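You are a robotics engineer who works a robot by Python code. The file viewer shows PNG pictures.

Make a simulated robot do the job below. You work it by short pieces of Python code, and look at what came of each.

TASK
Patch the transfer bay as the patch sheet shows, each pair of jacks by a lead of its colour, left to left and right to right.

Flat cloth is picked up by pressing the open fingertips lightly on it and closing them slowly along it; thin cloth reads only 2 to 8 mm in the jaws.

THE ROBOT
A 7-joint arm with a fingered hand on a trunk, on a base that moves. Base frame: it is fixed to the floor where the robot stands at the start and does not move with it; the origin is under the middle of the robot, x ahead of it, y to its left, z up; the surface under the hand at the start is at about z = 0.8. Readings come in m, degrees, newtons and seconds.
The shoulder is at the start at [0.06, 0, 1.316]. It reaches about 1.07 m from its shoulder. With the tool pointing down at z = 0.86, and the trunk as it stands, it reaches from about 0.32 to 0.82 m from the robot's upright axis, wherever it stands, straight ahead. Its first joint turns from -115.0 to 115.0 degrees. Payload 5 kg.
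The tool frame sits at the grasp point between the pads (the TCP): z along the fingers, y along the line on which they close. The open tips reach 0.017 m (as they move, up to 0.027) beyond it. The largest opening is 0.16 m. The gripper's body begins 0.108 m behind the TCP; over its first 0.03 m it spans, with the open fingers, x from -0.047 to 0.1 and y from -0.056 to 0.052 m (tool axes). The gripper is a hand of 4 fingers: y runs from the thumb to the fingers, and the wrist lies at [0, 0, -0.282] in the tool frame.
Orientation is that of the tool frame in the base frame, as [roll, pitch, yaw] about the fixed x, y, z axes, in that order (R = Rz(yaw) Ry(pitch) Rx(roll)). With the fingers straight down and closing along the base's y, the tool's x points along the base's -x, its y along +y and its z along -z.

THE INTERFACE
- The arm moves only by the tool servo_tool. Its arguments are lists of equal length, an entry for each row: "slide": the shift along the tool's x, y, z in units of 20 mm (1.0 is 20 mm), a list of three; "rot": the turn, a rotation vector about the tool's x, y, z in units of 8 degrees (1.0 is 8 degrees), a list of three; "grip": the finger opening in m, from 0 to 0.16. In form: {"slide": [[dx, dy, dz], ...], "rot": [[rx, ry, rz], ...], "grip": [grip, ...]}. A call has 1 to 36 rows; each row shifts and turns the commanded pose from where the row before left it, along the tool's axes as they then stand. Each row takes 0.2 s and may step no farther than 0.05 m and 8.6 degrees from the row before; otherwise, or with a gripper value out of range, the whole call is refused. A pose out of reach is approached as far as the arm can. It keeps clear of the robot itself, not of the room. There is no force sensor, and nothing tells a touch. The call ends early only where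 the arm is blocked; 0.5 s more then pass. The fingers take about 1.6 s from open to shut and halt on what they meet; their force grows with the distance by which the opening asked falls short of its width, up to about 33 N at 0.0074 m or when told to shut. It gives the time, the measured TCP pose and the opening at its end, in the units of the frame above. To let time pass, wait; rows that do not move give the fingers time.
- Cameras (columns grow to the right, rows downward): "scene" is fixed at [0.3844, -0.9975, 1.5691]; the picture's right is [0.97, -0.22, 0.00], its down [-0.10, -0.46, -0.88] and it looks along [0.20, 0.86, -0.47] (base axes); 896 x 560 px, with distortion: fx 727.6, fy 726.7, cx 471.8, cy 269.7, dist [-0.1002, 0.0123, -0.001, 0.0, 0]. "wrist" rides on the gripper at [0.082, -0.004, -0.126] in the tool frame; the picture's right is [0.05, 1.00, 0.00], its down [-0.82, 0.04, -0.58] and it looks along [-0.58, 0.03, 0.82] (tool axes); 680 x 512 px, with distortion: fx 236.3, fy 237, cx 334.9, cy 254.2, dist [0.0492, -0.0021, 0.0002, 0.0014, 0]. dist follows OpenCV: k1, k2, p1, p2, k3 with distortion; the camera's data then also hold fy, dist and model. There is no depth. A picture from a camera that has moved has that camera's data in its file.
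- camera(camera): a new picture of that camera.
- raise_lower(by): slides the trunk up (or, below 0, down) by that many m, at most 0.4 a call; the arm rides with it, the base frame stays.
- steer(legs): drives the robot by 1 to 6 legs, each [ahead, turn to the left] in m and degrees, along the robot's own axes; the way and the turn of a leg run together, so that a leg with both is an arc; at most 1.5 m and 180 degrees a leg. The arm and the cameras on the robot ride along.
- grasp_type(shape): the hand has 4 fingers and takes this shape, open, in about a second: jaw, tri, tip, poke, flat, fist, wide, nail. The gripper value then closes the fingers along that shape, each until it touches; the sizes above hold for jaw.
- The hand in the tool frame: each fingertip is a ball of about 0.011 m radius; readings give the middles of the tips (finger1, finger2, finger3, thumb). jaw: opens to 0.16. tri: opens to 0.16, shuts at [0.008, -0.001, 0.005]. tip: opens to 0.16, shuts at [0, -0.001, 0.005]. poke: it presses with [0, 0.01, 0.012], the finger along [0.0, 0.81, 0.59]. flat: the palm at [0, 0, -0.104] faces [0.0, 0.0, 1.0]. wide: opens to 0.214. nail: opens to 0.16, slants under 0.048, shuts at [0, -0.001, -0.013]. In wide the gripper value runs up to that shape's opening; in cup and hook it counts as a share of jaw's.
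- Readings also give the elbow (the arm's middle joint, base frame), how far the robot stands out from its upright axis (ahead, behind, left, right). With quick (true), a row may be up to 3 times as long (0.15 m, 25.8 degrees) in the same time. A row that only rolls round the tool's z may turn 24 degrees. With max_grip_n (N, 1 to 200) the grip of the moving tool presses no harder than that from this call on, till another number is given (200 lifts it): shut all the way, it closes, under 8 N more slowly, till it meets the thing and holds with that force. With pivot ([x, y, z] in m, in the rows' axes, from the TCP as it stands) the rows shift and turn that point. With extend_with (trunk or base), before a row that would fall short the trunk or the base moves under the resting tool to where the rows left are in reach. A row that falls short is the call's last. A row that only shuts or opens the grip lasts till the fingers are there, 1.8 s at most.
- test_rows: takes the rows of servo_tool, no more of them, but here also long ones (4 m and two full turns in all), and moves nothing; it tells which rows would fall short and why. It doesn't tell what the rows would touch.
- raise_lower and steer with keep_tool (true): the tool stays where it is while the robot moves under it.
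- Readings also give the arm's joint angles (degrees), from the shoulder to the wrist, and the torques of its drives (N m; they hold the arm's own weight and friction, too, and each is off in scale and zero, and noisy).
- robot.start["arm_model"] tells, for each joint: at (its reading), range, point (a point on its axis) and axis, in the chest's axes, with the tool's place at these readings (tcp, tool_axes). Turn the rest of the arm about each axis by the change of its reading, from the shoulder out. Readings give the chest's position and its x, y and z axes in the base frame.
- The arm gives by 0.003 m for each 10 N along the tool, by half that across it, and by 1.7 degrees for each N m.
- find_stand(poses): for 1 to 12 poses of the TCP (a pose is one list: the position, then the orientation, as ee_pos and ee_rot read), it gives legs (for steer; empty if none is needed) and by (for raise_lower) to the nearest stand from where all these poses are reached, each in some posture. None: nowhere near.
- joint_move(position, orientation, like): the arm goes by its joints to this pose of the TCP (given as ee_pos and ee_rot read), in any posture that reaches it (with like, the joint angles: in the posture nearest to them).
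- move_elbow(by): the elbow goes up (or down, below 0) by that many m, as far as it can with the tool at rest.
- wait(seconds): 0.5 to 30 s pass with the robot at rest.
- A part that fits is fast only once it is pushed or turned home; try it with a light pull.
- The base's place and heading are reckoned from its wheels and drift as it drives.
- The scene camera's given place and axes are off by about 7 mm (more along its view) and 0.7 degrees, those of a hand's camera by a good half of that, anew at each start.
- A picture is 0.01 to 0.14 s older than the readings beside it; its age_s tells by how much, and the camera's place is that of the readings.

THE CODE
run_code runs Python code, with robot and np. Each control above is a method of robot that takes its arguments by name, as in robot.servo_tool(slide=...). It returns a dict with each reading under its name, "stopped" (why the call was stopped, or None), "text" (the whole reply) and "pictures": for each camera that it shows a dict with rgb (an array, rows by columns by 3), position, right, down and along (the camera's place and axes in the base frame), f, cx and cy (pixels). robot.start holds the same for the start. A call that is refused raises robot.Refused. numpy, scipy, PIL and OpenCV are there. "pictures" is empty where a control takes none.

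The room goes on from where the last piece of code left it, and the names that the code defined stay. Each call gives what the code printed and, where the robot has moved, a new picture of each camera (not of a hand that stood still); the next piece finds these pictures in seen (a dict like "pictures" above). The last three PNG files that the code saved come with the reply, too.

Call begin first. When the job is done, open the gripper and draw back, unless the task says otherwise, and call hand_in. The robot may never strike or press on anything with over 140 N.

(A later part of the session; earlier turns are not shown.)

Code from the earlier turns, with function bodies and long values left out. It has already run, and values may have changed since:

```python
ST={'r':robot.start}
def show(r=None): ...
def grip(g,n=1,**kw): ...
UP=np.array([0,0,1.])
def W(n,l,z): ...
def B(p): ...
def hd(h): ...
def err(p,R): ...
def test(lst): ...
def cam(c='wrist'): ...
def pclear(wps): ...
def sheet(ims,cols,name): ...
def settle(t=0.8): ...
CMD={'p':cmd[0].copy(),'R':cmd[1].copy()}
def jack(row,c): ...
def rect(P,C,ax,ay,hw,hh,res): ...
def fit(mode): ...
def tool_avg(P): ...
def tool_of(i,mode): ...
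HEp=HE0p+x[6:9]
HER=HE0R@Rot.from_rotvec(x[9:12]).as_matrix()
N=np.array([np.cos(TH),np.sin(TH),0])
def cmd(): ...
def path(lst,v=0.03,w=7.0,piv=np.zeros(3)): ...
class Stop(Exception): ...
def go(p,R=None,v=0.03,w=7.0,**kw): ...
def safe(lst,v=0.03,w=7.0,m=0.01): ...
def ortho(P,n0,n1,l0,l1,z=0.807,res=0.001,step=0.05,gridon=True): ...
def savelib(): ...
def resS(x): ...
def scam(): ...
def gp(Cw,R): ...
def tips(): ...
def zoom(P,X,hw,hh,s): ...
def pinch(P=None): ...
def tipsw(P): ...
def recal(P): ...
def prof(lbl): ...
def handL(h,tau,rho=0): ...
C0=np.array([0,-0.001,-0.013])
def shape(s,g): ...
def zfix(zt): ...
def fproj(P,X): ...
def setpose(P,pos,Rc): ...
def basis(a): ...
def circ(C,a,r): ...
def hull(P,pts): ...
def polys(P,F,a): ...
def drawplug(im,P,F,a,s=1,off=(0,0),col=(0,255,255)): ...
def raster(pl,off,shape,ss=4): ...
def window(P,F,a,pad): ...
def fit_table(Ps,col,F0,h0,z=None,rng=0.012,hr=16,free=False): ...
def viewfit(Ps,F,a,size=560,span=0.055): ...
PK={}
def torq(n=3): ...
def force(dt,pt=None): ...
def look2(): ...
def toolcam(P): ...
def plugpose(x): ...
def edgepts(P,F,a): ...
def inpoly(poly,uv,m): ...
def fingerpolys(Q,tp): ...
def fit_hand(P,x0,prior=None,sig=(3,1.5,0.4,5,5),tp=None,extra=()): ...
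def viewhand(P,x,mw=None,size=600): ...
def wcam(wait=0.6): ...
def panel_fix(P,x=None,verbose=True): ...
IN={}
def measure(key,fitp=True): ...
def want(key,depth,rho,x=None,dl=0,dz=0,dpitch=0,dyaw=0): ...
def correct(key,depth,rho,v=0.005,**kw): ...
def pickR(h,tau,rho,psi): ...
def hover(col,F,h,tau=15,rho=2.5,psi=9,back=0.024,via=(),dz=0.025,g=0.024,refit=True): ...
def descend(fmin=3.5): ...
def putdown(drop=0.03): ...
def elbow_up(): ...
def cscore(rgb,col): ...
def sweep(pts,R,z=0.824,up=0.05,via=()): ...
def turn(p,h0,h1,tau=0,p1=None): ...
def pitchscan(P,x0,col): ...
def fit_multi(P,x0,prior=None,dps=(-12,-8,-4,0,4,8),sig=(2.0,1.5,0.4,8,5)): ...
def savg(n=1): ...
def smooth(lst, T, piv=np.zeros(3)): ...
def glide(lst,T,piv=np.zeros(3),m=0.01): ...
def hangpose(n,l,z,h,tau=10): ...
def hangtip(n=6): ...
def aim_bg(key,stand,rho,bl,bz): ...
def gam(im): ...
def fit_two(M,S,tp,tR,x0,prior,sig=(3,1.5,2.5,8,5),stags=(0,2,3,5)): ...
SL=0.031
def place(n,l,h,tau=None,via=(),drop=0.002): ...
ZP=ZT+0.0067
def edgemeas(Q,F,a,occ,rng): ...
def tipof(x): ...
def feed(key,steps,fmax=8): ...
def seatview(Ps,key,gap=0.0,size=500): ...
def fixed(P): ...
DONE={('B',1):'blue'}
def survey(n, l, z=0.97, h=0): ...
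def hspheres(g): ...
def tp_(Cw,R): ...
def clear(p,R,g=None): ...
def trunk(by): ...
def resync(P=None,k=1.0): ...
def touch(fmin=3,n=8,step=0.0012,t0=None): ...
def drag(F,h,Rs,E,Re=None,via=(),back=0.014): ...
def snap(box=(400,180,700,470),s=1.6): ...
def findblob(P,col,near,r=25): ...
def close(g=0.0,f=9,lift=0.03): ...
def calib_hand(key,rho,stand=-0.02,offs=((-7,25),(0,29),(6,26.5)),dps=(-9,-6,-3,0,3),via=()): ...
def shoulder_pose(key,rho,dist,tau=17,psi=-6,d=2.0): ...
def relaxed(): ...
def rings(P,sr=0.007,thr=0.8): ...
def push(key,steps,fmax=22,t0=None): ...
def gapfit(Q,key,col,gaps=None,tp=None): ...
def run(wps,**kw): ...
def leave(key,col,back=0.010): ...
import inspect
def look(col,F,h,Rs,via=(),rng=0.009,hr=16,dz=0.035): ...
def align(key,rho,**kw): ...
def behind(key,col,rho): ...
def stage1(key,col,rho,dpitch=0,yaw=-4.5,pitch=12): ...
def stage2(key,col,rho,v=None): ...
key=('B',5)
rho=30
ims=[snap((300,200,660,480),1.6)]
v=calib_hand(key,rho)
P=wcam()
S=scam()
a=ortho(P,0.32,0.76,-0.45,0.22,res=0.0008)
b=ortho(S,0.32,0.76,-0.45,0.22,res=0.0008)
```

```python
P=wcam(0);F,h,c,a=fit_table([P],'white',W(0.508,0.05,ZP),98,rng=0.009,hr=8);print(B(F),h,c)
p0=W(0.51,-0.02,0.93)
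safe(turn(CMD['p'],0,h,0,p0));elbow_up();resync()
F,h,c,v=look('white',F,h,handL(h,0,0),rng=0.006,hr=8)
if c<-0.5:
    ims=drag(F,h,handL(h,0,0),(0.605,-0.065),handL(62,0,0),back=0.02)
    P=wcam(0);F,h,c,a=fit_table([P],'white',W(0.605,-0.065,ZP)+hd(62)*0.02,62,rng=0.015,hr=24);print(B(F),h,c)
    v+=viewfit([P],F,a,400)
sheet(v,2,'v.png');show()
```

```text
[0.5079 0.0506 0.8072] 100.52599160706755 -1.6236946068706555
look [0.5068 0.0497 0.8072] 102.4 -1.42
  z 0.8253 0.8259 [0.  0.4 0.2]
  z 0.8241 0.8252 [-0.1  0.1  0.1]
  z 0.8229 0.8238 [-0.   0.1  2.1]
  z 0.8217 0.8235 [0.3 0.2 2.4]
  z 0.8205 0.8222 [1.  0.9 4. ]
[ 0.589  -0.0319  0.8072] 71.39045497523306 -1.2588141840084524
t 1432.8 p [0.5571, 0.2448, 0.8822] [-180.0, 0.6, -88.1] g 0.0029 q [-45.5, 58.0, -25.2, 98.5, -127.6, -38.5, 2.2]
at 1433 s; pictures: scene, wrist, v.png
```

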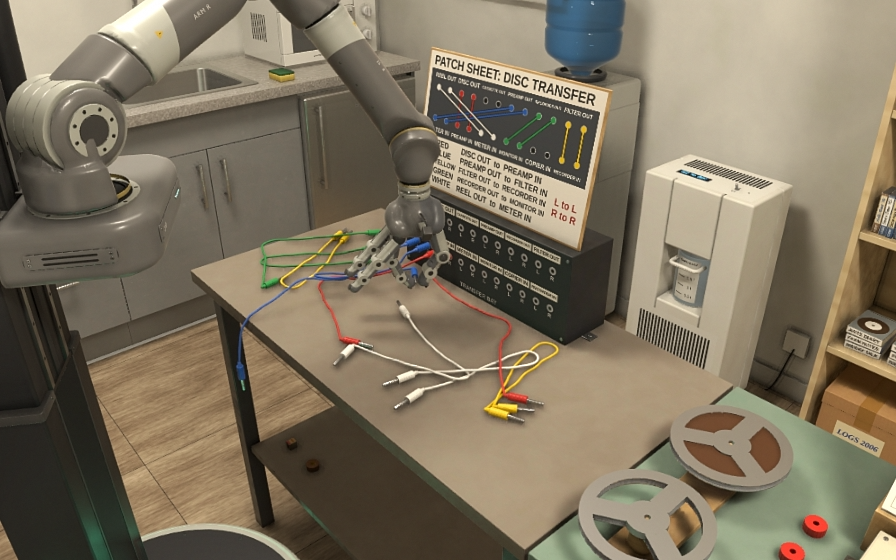

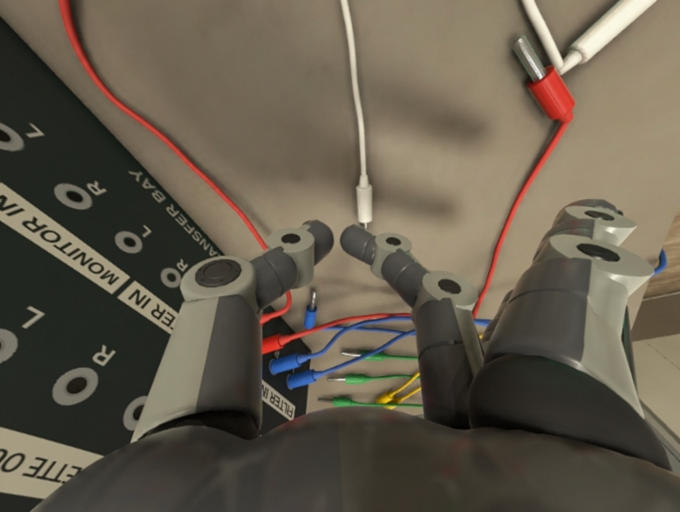

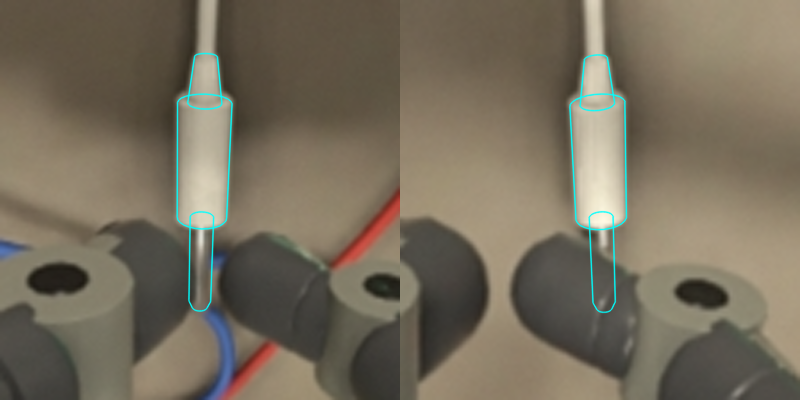

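```python
def redrag(col,F,h,E,he,back=0.016,flip=0,via=(),tau=0,rho=0):
    if ST['r']['shape']!='tip': shape('tip',0.004)
    F,h,c,v=look(col,F,h,handL(h+flip,tau,rho),rng=0.006,hr=8,via=via)
    if c>-0.5: raise Stop('poor fit')
    drag(F,h,handL(h+flip,tau,rho),E,handL(he+flip,tau,rho),back=back)
    P=wcam(0.5);F,h,c,a=fit_table([P],col,W(E[0],E[1],ZP)+hd(he)*back,he,rng=0.021,hr=24);print('after',B(F),round(h,1),round(c,2))
    return F,h,viewfit([P],F,a,400)
F,h,v=redrag('white',F,h,(0.642,-0.105),35)
sheet(v,1,'v.png');show()
```

```text
look [ 0.5887 -0.0324  0.8072] 71.3 -1.37
  z 0.8253 0.8263 [ 0.3  0.1 -0.3]
  z 0.8241 0.8234 [ 0.4 -0.2 -1.1]
  z 0.8229 0.8235 [ 1.  -0.4  1.5]
  z 0.8217 0.8235 [ 1.8 -0.7  2.4]
  z 0.8205 0.8232 [ 2.3 -0.4  4.1]
after [ 0.6548 -0.0886  0.8072] 36.3 -1.3
t 1454.1 p [0.6068, 0.2267, 0.883] [179.9, 0.6, -115.2] g 0.0043 q [-43.8, 62.5, -30.0, 90.5, -122.9, -45.8, 28.2]
at 1454 s; pictures: scene, wrist, v.png
```

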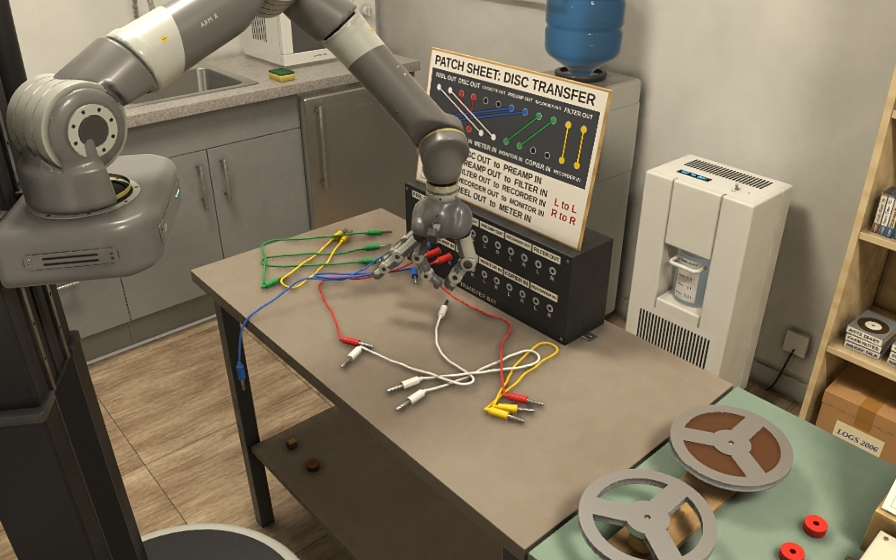

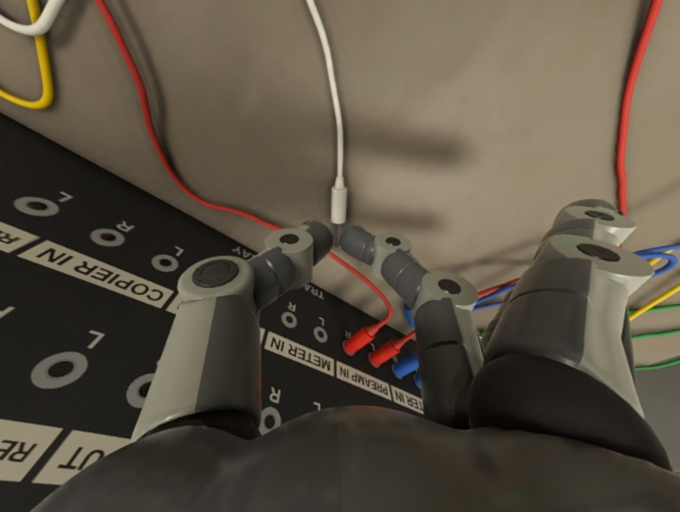

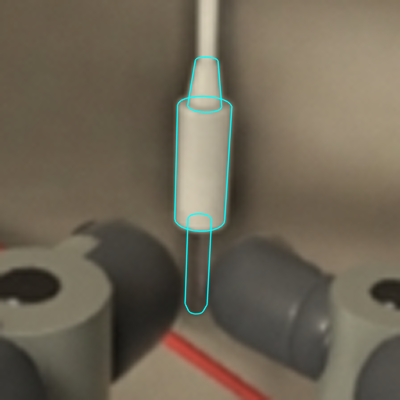

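```python
key=('B',5);rho=30;SKIP={key}
v=hover('white',F,h,tau=15,rho=3,psi=8,back=0.026)
v+=descend();v+=close(lift=0.011)
if ST['r']['grip_width']>0.002:
    go(CMD['p']-hd(h)*0.018+UP*0.006,v=0.006)
    glide([gp(W(0.62,-0.11,0.86),handL(35,14,12)),gp(W(0.635,-0.075,0.89),handL(15,14,26)),gp(W(0.648,-0.052,0.897),handL(5,14,29))],5,m=0.002)
    if ST['r']['grip_width']>0.002: v+=calib_hand(key,rho)
sheet(v[1:],4,'v.png');show()
```

```text
fit [ 0.655  -0.0884  0.8072] 38.0 -1.17 shift [0.1242 0.2255 0.    ] off [0.076  0.5727 0.112 ] [-25.7, 63.9, -12.6, 93.7, -110.6, -34.2, -9.6]
  z 0.8138 cmd 0.8145 f [-0.5 -0.1  1.4]
  z 0.8132 cmd 0.8133 f [0.  0.6 1.8]
  z 0.8131 cmd 0.8121 f [-0.6  0.4  4.4]
pinch-aim [-0.9 -0.6 -0.4]
  cands [(44.7, 23.6, 17.0), (44.6, 23.6, 17.0), (44.6, 23.6, 17.0)]
width 0.0076 0.0057 x [23.56 -1.61  6.54 17.04  0.28] {0: (1.0, 0.09), 1: (2.0, -0.22), 2: (17.5, 0.43), 3: (11.0, 0.27), 4: (3.0, 0.33), 5: (9.0, -0.1)}
Traceback (most recent call last):
  File "code125", line 7, in <module>
    glide([gp(W(0.62,-0.11,0.86),handL(35,14,12)),gp(W(0.635,-0.075,0.89),handL(15,14,26)),gp(W(0.648,-0.052,0.897),handL(5,14,29))],5,m=0.002)
    ~~~~~^^^^^^^^^^^^^^^^^^^^^^^^^^^^^^^^^^^^^^^^^^^^^^^^^^^^^^^^^^^^^^^^^^^^^^^^^^^^^^^^^^^^^^^^^^^^^^^^^^^^^^^^^^^^^^^^^^^^^^^^^^^^^^^^^^^^^^
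  File "code47", line 12, in glide
    if not t.startswith('every') or c[0]<m: raise Stop(str(c)+t)
                                            ^^^^^^^^^^^^^^^^^^^^
Stop: (-0.0009, 's1/table')every row is in reach
fingertips at the last pose, as now bent (base frame): [[0.512, 0.341, 0.924], [0.582, 0.286, 0.903], [0.565, 0.367, 0.936], [0.596, 0.264, 0.89]]
at 1474 s; pictures: scene, wrist
```

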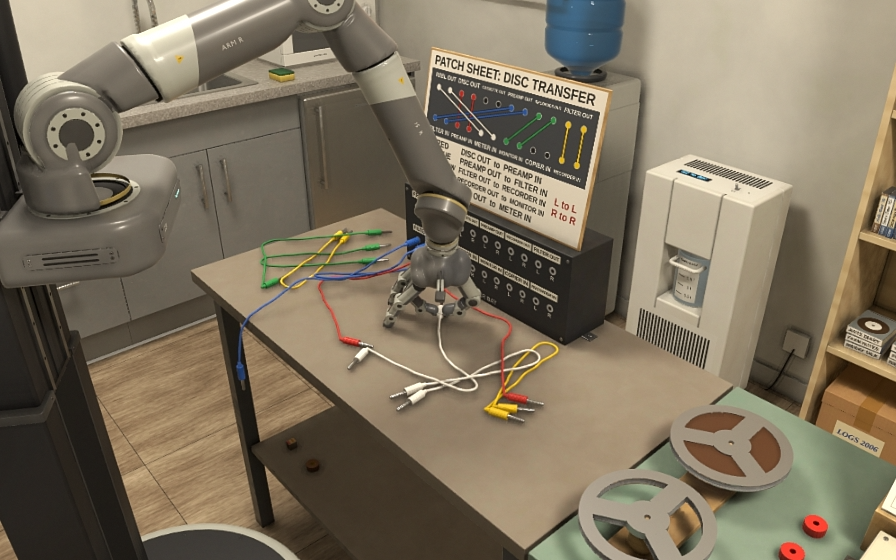

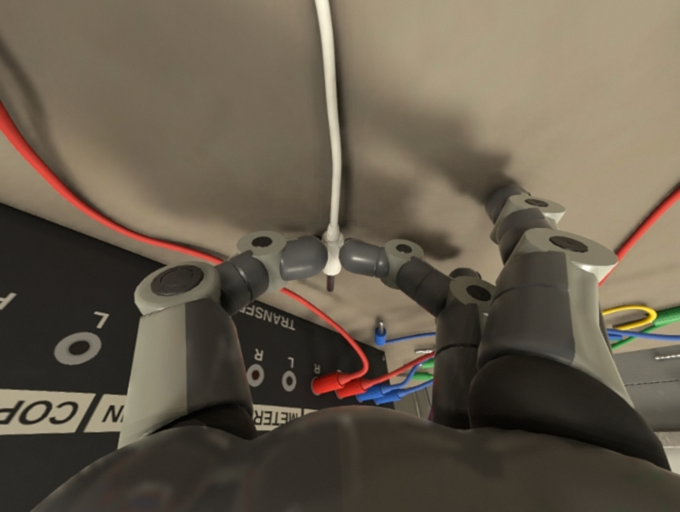

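```python
go(CMD['p']+UP*0.02,v=0.006)
glide([gp(W(0.622,-0.105,0.868),handL(35,14,14)),gp(W(0.635,-0.075,0.89),handL(15,14,26)),gp(W(0.648,-0.052,0.897),handL(5,14,29))],5,m=0.002)
v=v[2:]
if ST['r']['grip_width']>0.002: v+=calib_hand(key,rho)
sheet(v,3,'v.png');show()
```

```text
cands [(47.3, 22.5, 17.0), (47.3, 22.5, 17.0), (47.0, 22.5, 17.0), (29.4, 22.4, 8.9), (29.2, 22.4, 8.8)]
x [22.54 -1.55  6.6  17.03  0.59] {0: (0.0, 0.41), 1: (2.0, 0.01), 2: (18.0, 0.28), 3: (10.0, 0.32), 4: (5.0, 0.27), 5: (9.0, -0.14)} 0.0043
t 1485.6 p [0.6021, 0.2983, 0.9002] [148.5, 15.0, -158.9] g 0.0043 q [-18.9, 58.4, -5.7, 96.5, -94.1, -45.6, 27.4]
at 1486 s; pictures: scene, wrist, v.png
```

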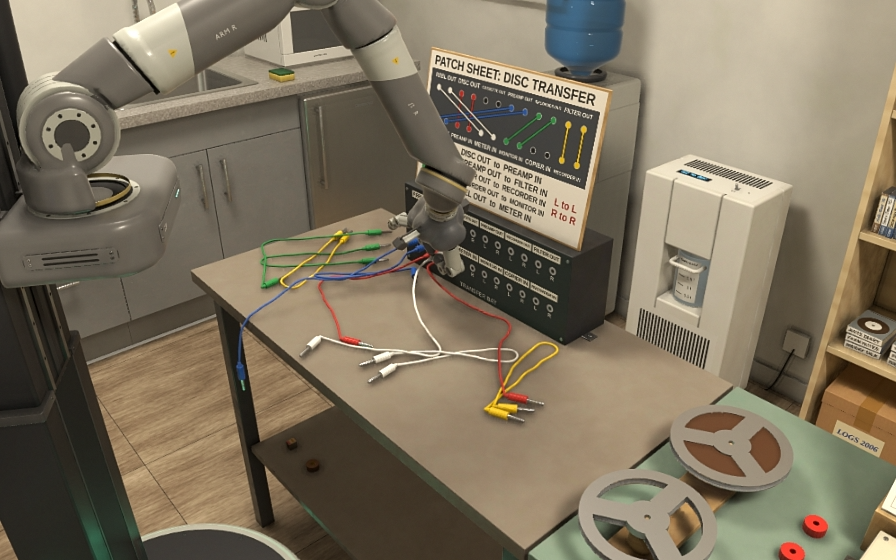

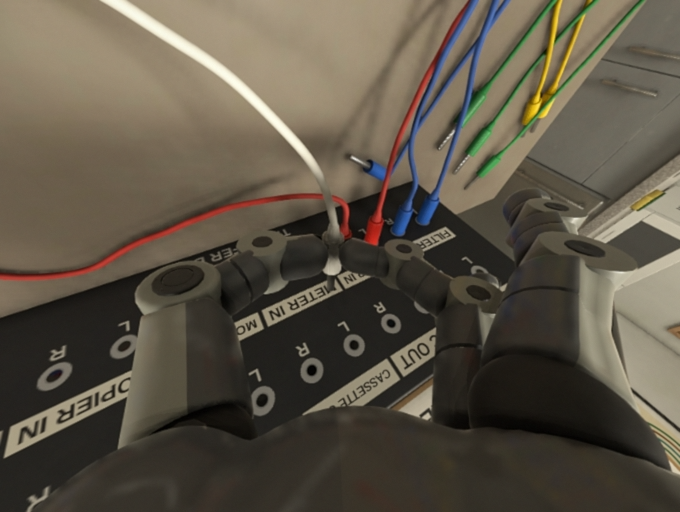

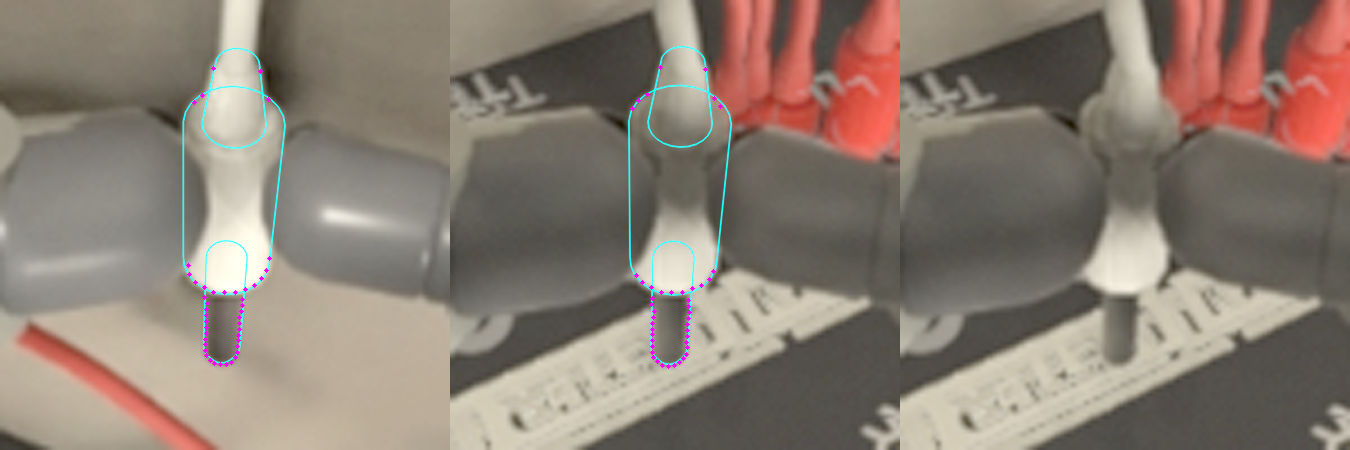

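```python
print([(round(c*1000,1),n) for c,n in clear(*want(key,0.006,rho))[:2]],[(round(c*1000,1),n) for c,n in clear(*want(key,0.006,rho,dyaw=2))[:2]])
def stage1(key,col,rho,dpitch=0,dyaw=0,yaw=-4.5,pitch=12):
    assert clear(*want(key,0.006,rho,dpitch=dpitch,dyaw=dyaw))[0][0]>0.004
    v=align(key,rho,dpitch=dpitch,dyaw=dyaw)
    for s in (5,4):
        v+=feed(key,[s],fmax=5)
        f=force(torq(2)-IN['t0'])
        if f[0]<-2.0 and IN['e'][0]<5: print('EARLY CONTACT');return False,v
    x=IN['x'].copy();x[3]=max(x[3],pitch);x[4]=min(x[4],yaw)
    if abs(x-IN['x']).max()>1:
        x[0]+=0.1*(x[3]-IN['x'][3]);IN['x']=x;correct(key,0.007,rho,v=0.002);v.append(measure(key,False));IN['t0']=torq(3)
    for i in range(5):
        if IN['e'][0]>12.3 or clear(IN['p'],IN['R'])[0][0]<0.0045: break
        v+=feed(key,[2.5 if IN['e'][0]<9 else 2],fmax=6)
    P=IN['P'];g=gapfit(fixed(P),key,col);print('gap',g)
    return True,v
ok,v=stage1(key,'white',rho,dyaw=2,yaw=-5.5)
sheet([gam(i) for i in (v[0],v[2],v[3],v[-1])],4,'v.png')
```

```text
[(0.9, 's3/bay'), (17.8, 's3k/bay')] [(3.8, 's3/bay'), (19.1, 's3k/bay')]
Traceback (most recent call last):
  File "code127", line 18, in <module>
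    ok,v=stage1(key,'white',rho,dyaw=2,yaw=-5.5)
         ~~~~~~^^^^^^^^^^^^^^^^^^^^^^^^^^^^^^^^^
  File "code127", line 4, in stage1
    assert clear(*want(key,0.006,rho,dpitch=dpitch,dyaw=dyaw))[0][0]>0.004
           ^^^^^^^^^^^^^^^^^^^^^^^^^^^^^^^^^^^^^^^^^^^^^^^^^^^^^^^^^^^^^^^
AssertionError
at 1486 s; pictures: none, as the robot has not moved
```

```python
ok,v=stage1(key,'white',rho,dyaw=2.5,dpitch=2.5,yaw=-6.5)
sheet([gam(i) for i in (v[0],v[2],v[3],v[-1])],4,'v.png')
```

```text
rings T4 T5 B6 B9  corr [ 0.27  1.01 -1.33] rms 0.06
  x [22.54 -1.55  6.6  17.03  0.59] tip-hole [-13.32   2.18   0.73] axis deg [2.6 2.8] 
  rings T5 B6 B9  corr [-0.61  0.42 -0.6 ] rms 0.03
  x [22.54 -1.55  6.6  17.03  0.59] tip-hole [-2.26 -0.48 -0.12] axis deg [2.5 2.7] 
  rings T5 B6 B9  corr [-0.34  0.84 -0.46] rms 0.03
  x [22.54 -1.55  6.6  17.03  0.59] tip-hole [ 2.96 -0.25  0.72] axis deg [2.5 2.7] 
force [-1.7 -0.7  0.5] 0.0043 clear [(9.9, 's3/bay'), (26.7, 's3k/bay')]
  rings T5 B6 B9  corr [-0.06  0.58 -0.38] rms 0.02
  x [22.54 -1.55  6.6  17.03  0.59] tip-hole [ 6.88 -0.71  0.87] axis deg [2.6 2.7] 
force [-0.5  1.   0.3] 0.0046 clear [(6.1, 's3/bay'), (22.8, 's3k/bay')]
  rings T5 B6 B9  corr [-0.72  0.65 -0.67] rms 0.19
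  x [22.54 -1.55  6.6  17.03 -6.5 ] tip-hole [ 6.56 -1.68 -0.5 ] axis deg [ 0.  -0.4] 
  rings T5 B9  corr [-0.52  1.03  0.  ] rms 0.01
  x [22.54 -1.55  6.6  17.03 -6.5 ] tip-hole [ 8.55 -0.55 -0.42] axis deg [-0.1 -0.4] 
force [-2.5 -1.2  1.3] 0.004 clear [(10.2, 's3/bay'), (24.3, 's3k/bay')]
  rings T5 B9  corr [-0.24  0.92 -1.32] rms 0.01
  x [22.54 -1.55  6.6  17.03 -6.5 ] tip-hole [12.26 -0.39  0.32] axis deg [-0.3 -0.4] 
force [-2.2 -1.4  0.5] 0.0039 clear [(6.2, 's3/bay'), (20.4, 's3k/bay')]
  rings T5 B9  corr [ 0.1   0.3  -1.31] rms 0.01
  x [22.54 -1.55  6.6  17.03 -6.5 ] tip-hole [14.37 -0.4   0.99] axis deg [-0.1 -0.3] 
force [-1.9 -0.2  1. ] 0.0039 clear [(4.5, 's3/bay'), (18.7, 's3k/bay')]
  rings T5 B9  corr [ 0.1   0.3  -1.31] rms 0.01
gap 22.0
at 1509 s; pictures: scene, wrist, v.png
```

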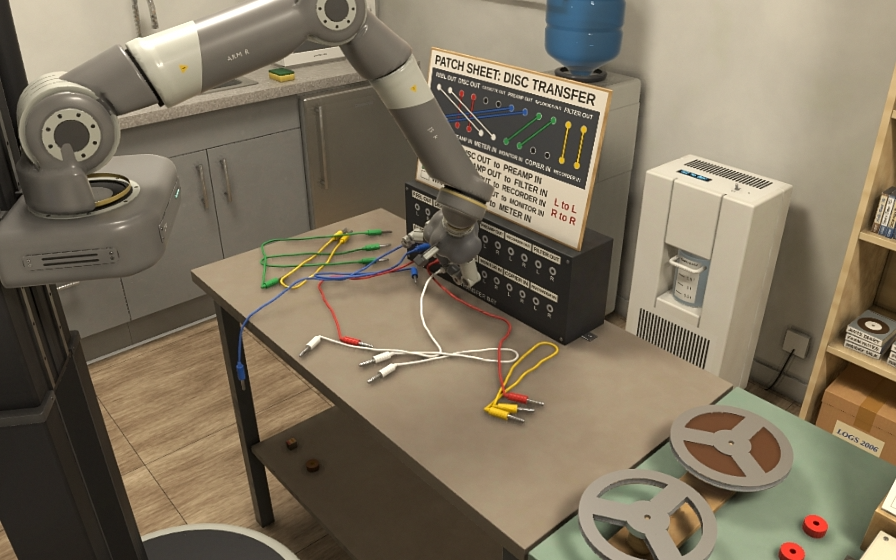

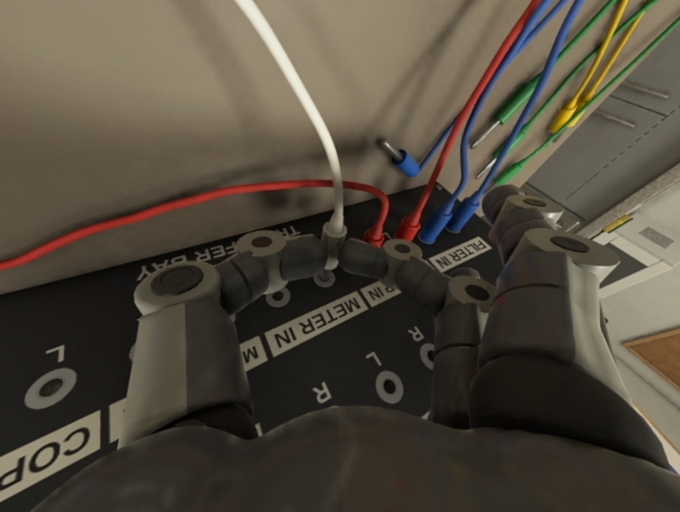

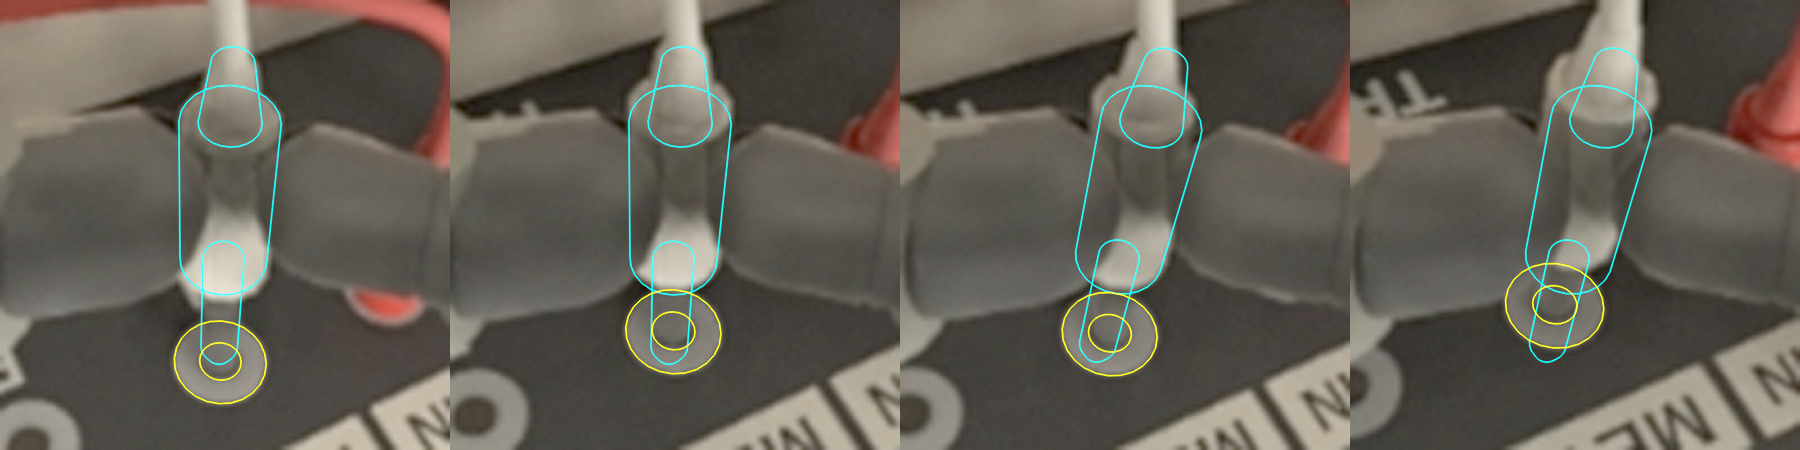

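```python
P=wcam(0);Q=fixed(P);S=scam()
for s0 in (10,14,18):
    x0=np.array([s0,-1.2,6.4,16,-5.5]);x,info,mw=fit_hand(P,x0,prior=x0,sig=(5,1.5,1.0,2,2));print(x.round(1),info)
a=zoom(Q,jack(*key)-N*0.02,45,45,8)[0]
v=seatview([Q,S],key,gap=0.022,size=720)
sheet([gam(gam(a)),gam(v[0]),v[1]],3,'v.png')
```

```text
rings T5 B9  corr [ 0.09  0.3  -1.31] rms 0.01
[15.4 -2.2  6.5 15.7 -5.4] {0: (4.0, -0.26), 1: (4.0, -0.14), 2: (13.8, 0.08), 3: (6.0, 0.2), 4: (6.0, 0.13), 5: (7.0, -0.39)}
[15.5 -2.2  6.5 15.7 -5.4] {0: (4.0, -0.26), 1: (4.0, -0.13), 2: (12.8, 0.24), 3: (6.0, 0.18), 4: (6.0, 0.11), 5: (7.0, -0.38)}
[15.6 -2.2  6.6 15.7 -5.5] {0: (4.0, -0.26), 1: (4.0, -0.13), 2: (13.5, 0.27), 3: (6.0, 0.16), 4: (6.0, 0.09), 5: (7.0, -0.37)}
at 1509 s; pictures: none, as the robot has not moved
```

```python
import os;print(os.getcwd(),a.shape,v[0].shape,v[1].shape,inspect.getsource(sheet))
sheet([gam(gam(a)),gam(v[0]),v[1]],3,'z.png')
```

```text
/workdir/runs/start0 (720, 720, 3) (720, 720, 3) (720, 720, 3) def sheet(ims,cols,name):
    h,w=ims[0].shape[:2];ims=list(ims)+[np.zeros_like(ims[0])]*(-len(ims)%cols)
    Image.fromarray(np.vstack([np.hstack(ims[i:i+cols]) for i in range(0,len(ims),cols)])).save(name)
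at 1509 s; pictures: none, as the robot has not moved
```

```python
sheet([gam(a),v[1]],2,'z.png')
```

```text
at 1509 s; pictures: z.png
```

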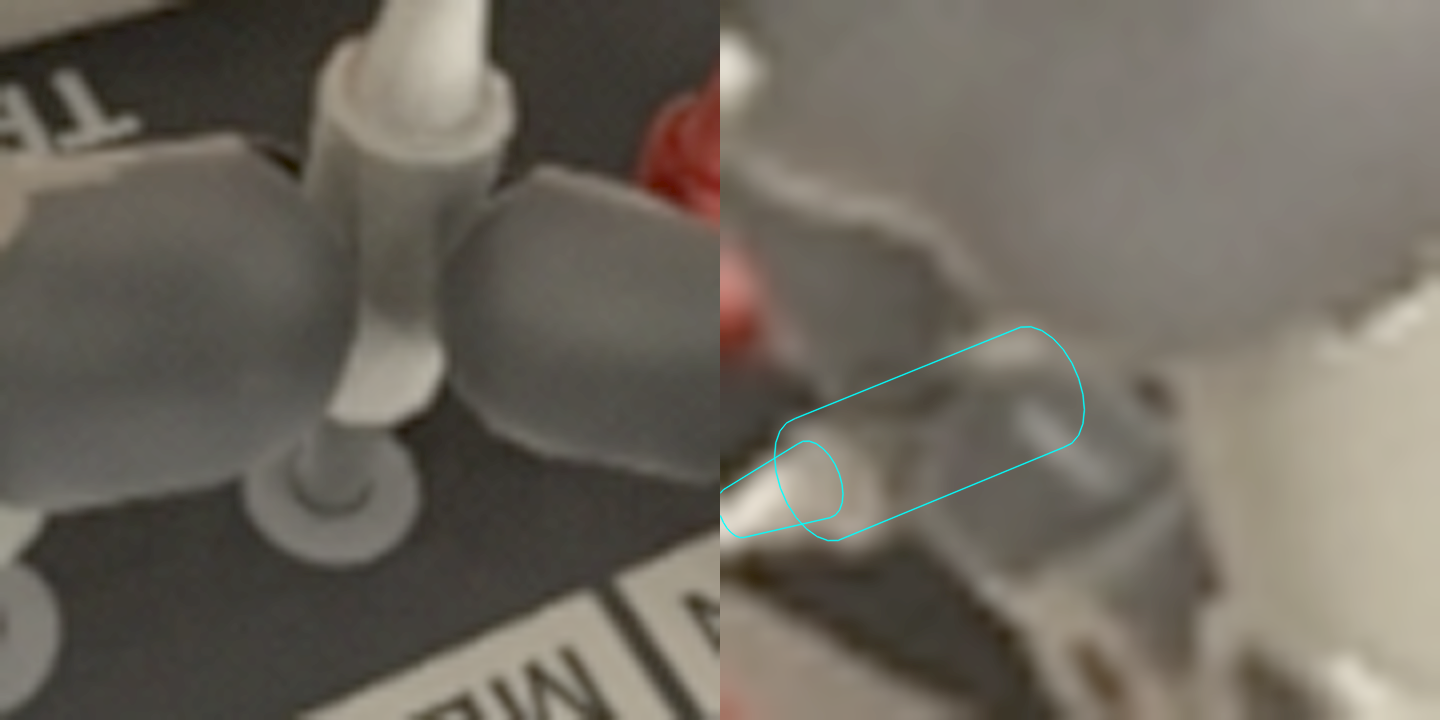

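```python
grip(0.013,max_grip_n=200);P=wcam();Q=fixed(P);S=scam()
v=seatview([Q,S],key,gap=0.022,size=500);print(gapfit(Q,key,'white'),gapfit(S,key,'white'))
sheet(v,2,'z.png')
```

```text
rings T4 T5 B9  corr [-0.43  0.79 -0.93] rms 0.23
21.5 23.5
at 1511 s; pictures: scene, wrist, z.png
```

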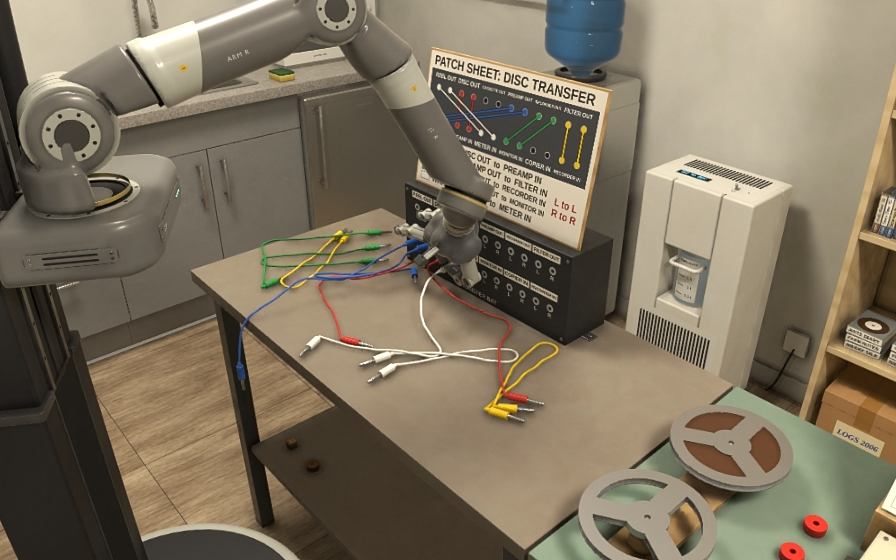

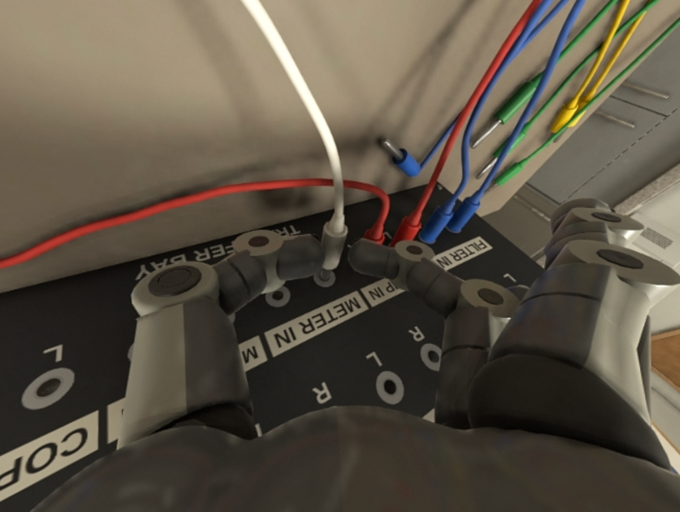

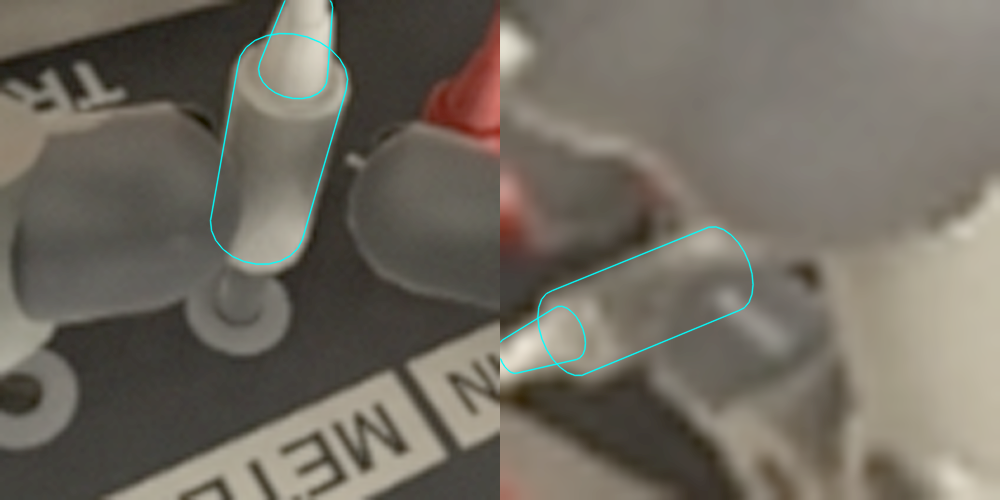

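```python
def behind(key,col,rho,gfix=None):
    P=wcam();p,R,ks=panel_fix(P);off=p-CMD['p']
    pp,RR=shoulder_pose(key,rho,0.064);go(pp-off,RR,v=0.004,w=2)
    P=wcam();Q=fixed(P);g=gapfit(Q,key,col);off=Q['position']-Q['_R']@HER.T@HEp-CMD['p'];print('gap',g,'off',B(off)*1000)
    if gfix is not None: g=gfix
    v=seatview([Q],key,gap=g*0.001,size=450)
    if g>23: return g,v
    pp,RR=shoulder_pose(key,rho,SL+g*0.001+0.009,d=1.5);go(pp-off,RR,v=0.003,w=2)
    grip(0.0,max_grip_n=22);P=wcam();Q=fixed(P);v+=seatview([Q],key,gap=g*0.001,size=450)
    p,R,ks=panel_fix(P,verbose=False);print('pinch',(B(p+R@C0-jack(*key))*1000).round(1),ST['r']['grip_width']);return g,v
def stage2(key,col,rho,gfix=None):
    relaxed();g,v=behind(key,col,rho,gfix)
    if g>23 or ST['r']['grip_width']>0.002: print('not behind');return False,v
    t0=torq(3);log=[]
    for i in range(16):
        e=log[-1][0] if log else -60
        Q,l=push(key,[3 if e<-44.5 else 2],fmax=30,t0=t0);log+=l
        e,f=log[-1]
        if e>-42.8 and -f>14.5 and e-log[-2][0]<0.9: break
        if -f>19 or e>-38.5: print('UNEXPECTED');return False,v+seatview([Q],key,size=450)
    v+=leave(key,col);return True,v
ok,v=stage2(key,'white',rho,gfix=20.5)
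sheet(v,4,'v.png');print(ok,DONE)
```

```text
rings T4 T5 B9  corr [ 0.4   1.29 -0.47] rms 0.06
  rings T4 B6 B9  corr [ 0.05  1.74 -0.61] rms 0.02
gap 18.0 off [0.3997 2.105  0.9718]
  rings T4 B6 B9  corr [-0.02  0.59 -0.46] rms 0.06
pinch [-61.2  -1.6   0.5] 0.0
  pinch [-60.1  -1.7   0.2] f [-3.1  0.6 -0.4] w 0.0 clr [(27, 's3/bay')] 3
  pinch [-56.7  -1.8   0.7] f [-3.   0.2  0.2] w 0.0 clr [(23, 's3/bay')] 2
  pinch [-53.9  -1.3   0.8] f [-4.7  0.3  0.6] w 0.0 clr [(20, 's3/bay')] 2
  pinch [-53.4  -1.7   0.7] f [-10.2   1.6   1.3] w 0.0 clr [(20, 's3/bay')] 3
  pinch [-52.4  -1.3   0.2] f [-14.7   0.4   1.7] w 0.0 clr [(18, 's3/bay')] 2
  pinch [-51.9  -1.3   0.2] f [-17.1   0.6   1.8] w 0.0 clr [(18, 's3/bay')] 2
  pinch [-50.9  -1.5   0.2] f [-21.    2.1   1.9] w 0.0 clr [(17, 's3/bay')] 3
UNEXPECTED
False {('B', 1): 'blue', ('B', 2): 'blue', ('B', 3): 'red', ('B', 4): 'red'}
at 1531 s; pictures: scene, wrist, v.png
```

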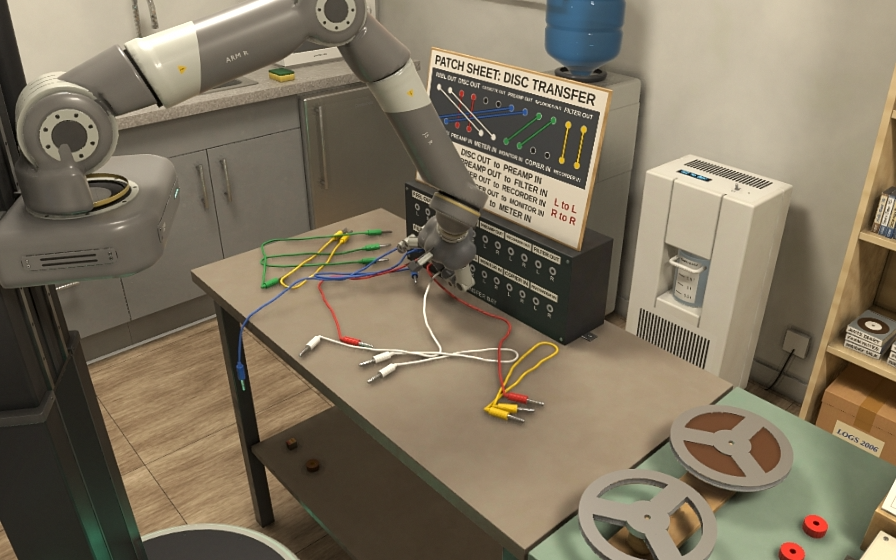

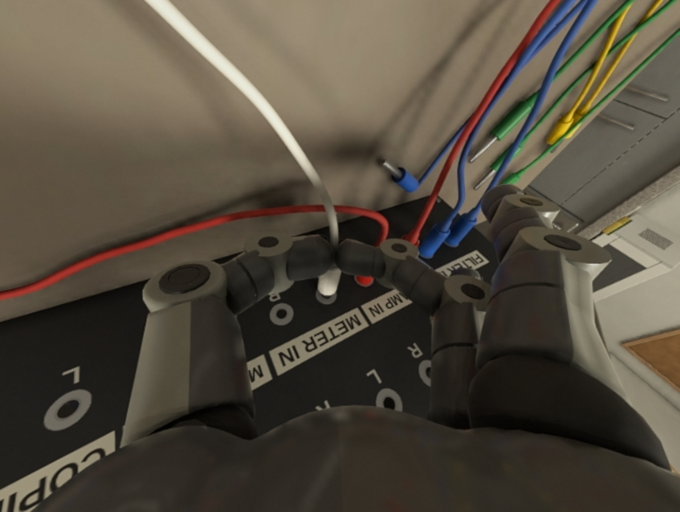

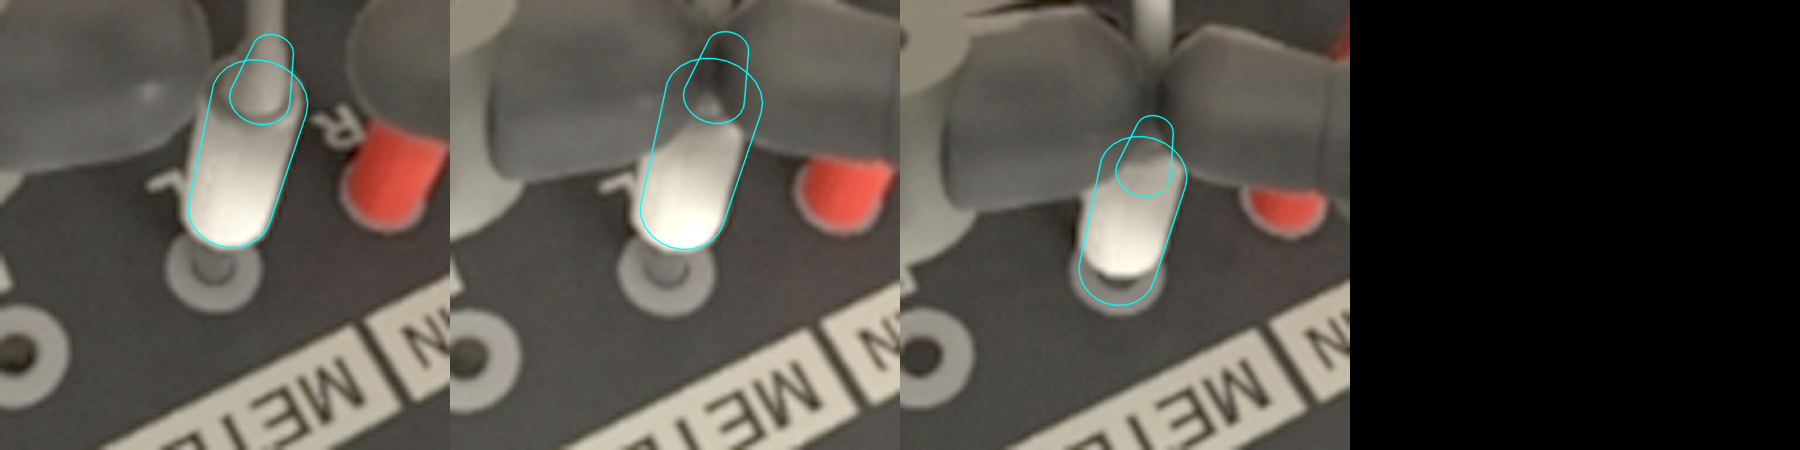

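```python
t0=torq(3)
Q,log=push(key,[2,2,2],fmax=8,t0=t0)
sheet(seatview([Q],key,size=450),1,'v.png')
```

```text
pinch [-42.8  -1.4   1.4] f [12.   0.2 -1. ] w 0.0 clr [(9, 's3/bay')] 3
  pinch [-42.3  -1.4   1.4] f [ 7.9  0.1 -0.9] w 0.0 clr [(8, 's3/bay')] 3
  pinch [-41.1  -1.6   1.3] f [ 9.3  0.4 -1.4] w 0.0 clr [(7, 's3/bay')] 3
at 1537 s; pictures: scene, wrist, v.png
```

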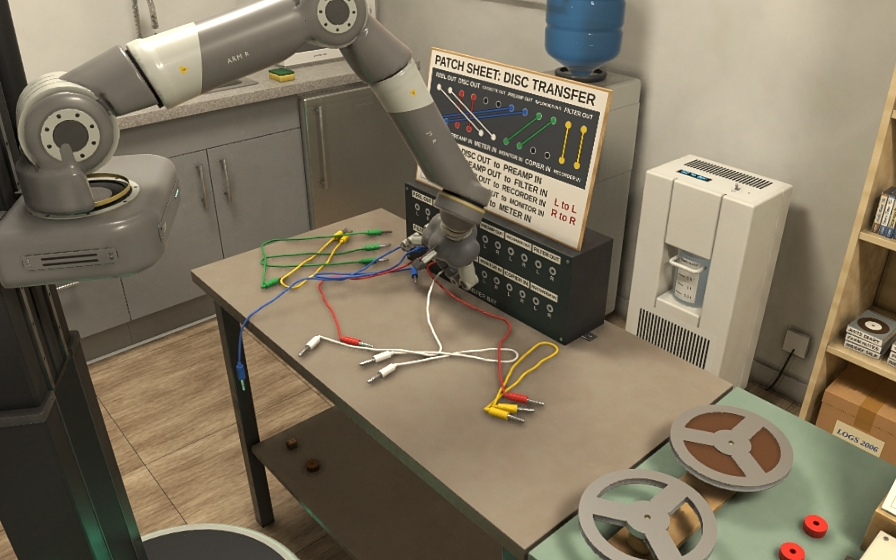

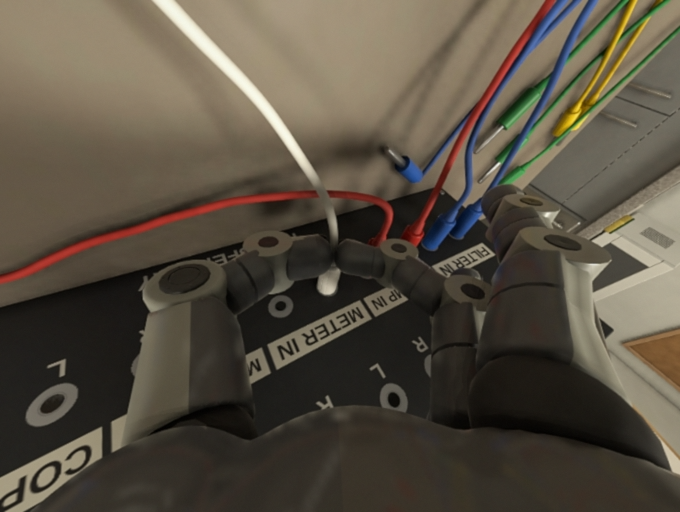

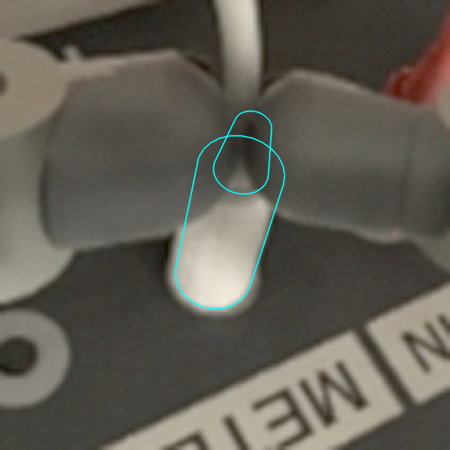

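```python
Q,log=push(key,[2,2],fmax=0,t0=t0)
def stage2(key,col,rho,gfix=None):
    relaxed();g,v=behind(key,col,rho,gfix)
    if g>23 or ST['r']['grip_width']>0.002: print('not behind');return False,v
    t0=torq(3);log=[];IN['t2']=t0
    for i in range(22):
        e=log[-1][0] if log else -60
        Q,l=push(key,[3 if e<-44.5 else 2],fmax=40,t0=t0);log+=l
        e,f=log[-1]
        if e>-42.5 and -f>15.5 and e-log[-2][0]<0.7: break
        if -f>30 or e>-38.5: print('UNEXPECTED');return False,v+seatview([Q],key,size=450)
    v+=leave(key,col);return True,v
if log[-1][0]-log[-2][0]<0.8:
    v=leave(key,'white');sheet(v,2,'v.png')
```

```text
pinch [-40.7  -1.6   1.1] f [ 4.2  0.3 -1.2] w 0.0 clr [(7, 's3/bay')] 3
  pinch [-40.4  -1.4   0.8] f [-2.9 -0.2  1. ] w 0.0 clr [(6, 's3/bay')] 3
  rings T3 T4 T5 T6 T7 T10 T11 B9 B10 B11 B12  corr [-0.66  0.8  -1.16] rms 0.04
gap wrist -0.5 scene -1.0
at 1546 s; pictures: scene, wrist, v.png
```

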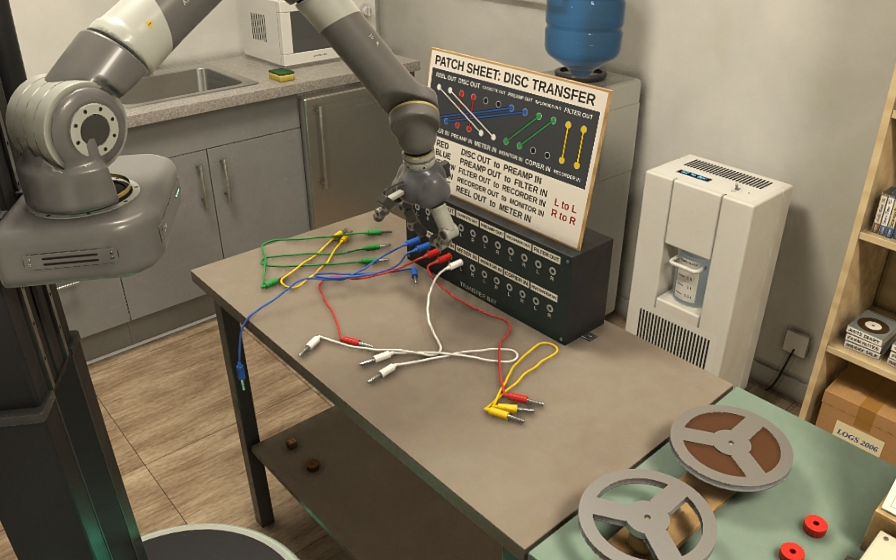

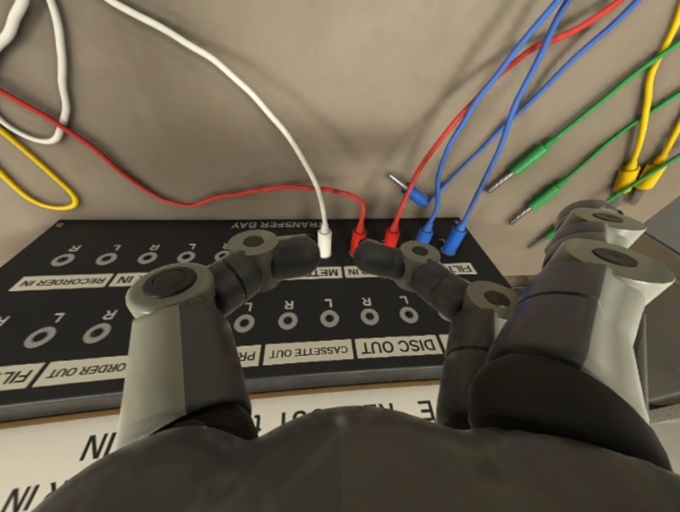

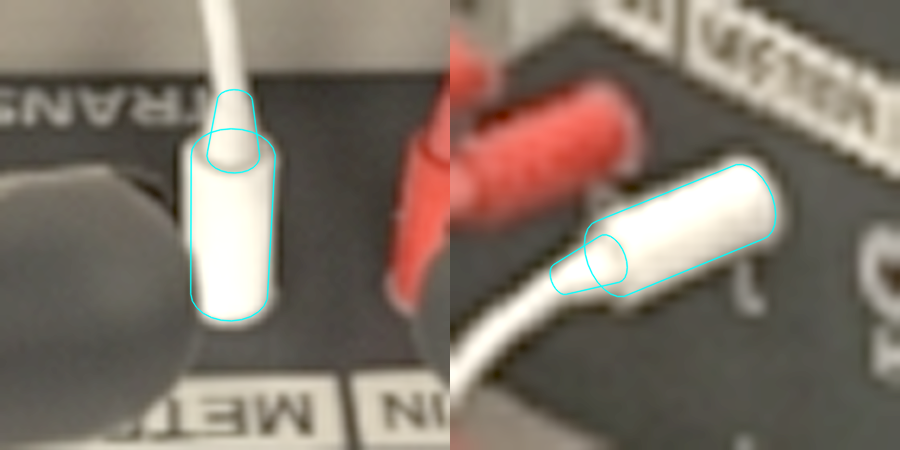

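```python
safe([(W(0.60,-0.08,0.96),handL(0,5))]);shape('tip',0.004);elbow_up();resync()
safe([(W(0.50,-0.14,0.92),handL(0,0))]);P=wcam();resync(P);S=scam()
a=ortho(P,0.32,0.72,-0.40,0.12,res=0.0006);b=ortho(S,0.32,0.72,-0.40,0.12,res=0.0006)
sheet([gam(a),b],2,'o.png');show()
```

```text
t 1557.6 p [0.5021, 0.1265, 0.9193] [179.7, 0.2, -149.8] g 0.0039 q [-31.9, 44.3, -18.3, 117.9, -138.1, -26.6, 52.4]
at 1558 s; pictures: scene, wrist, o.png
```

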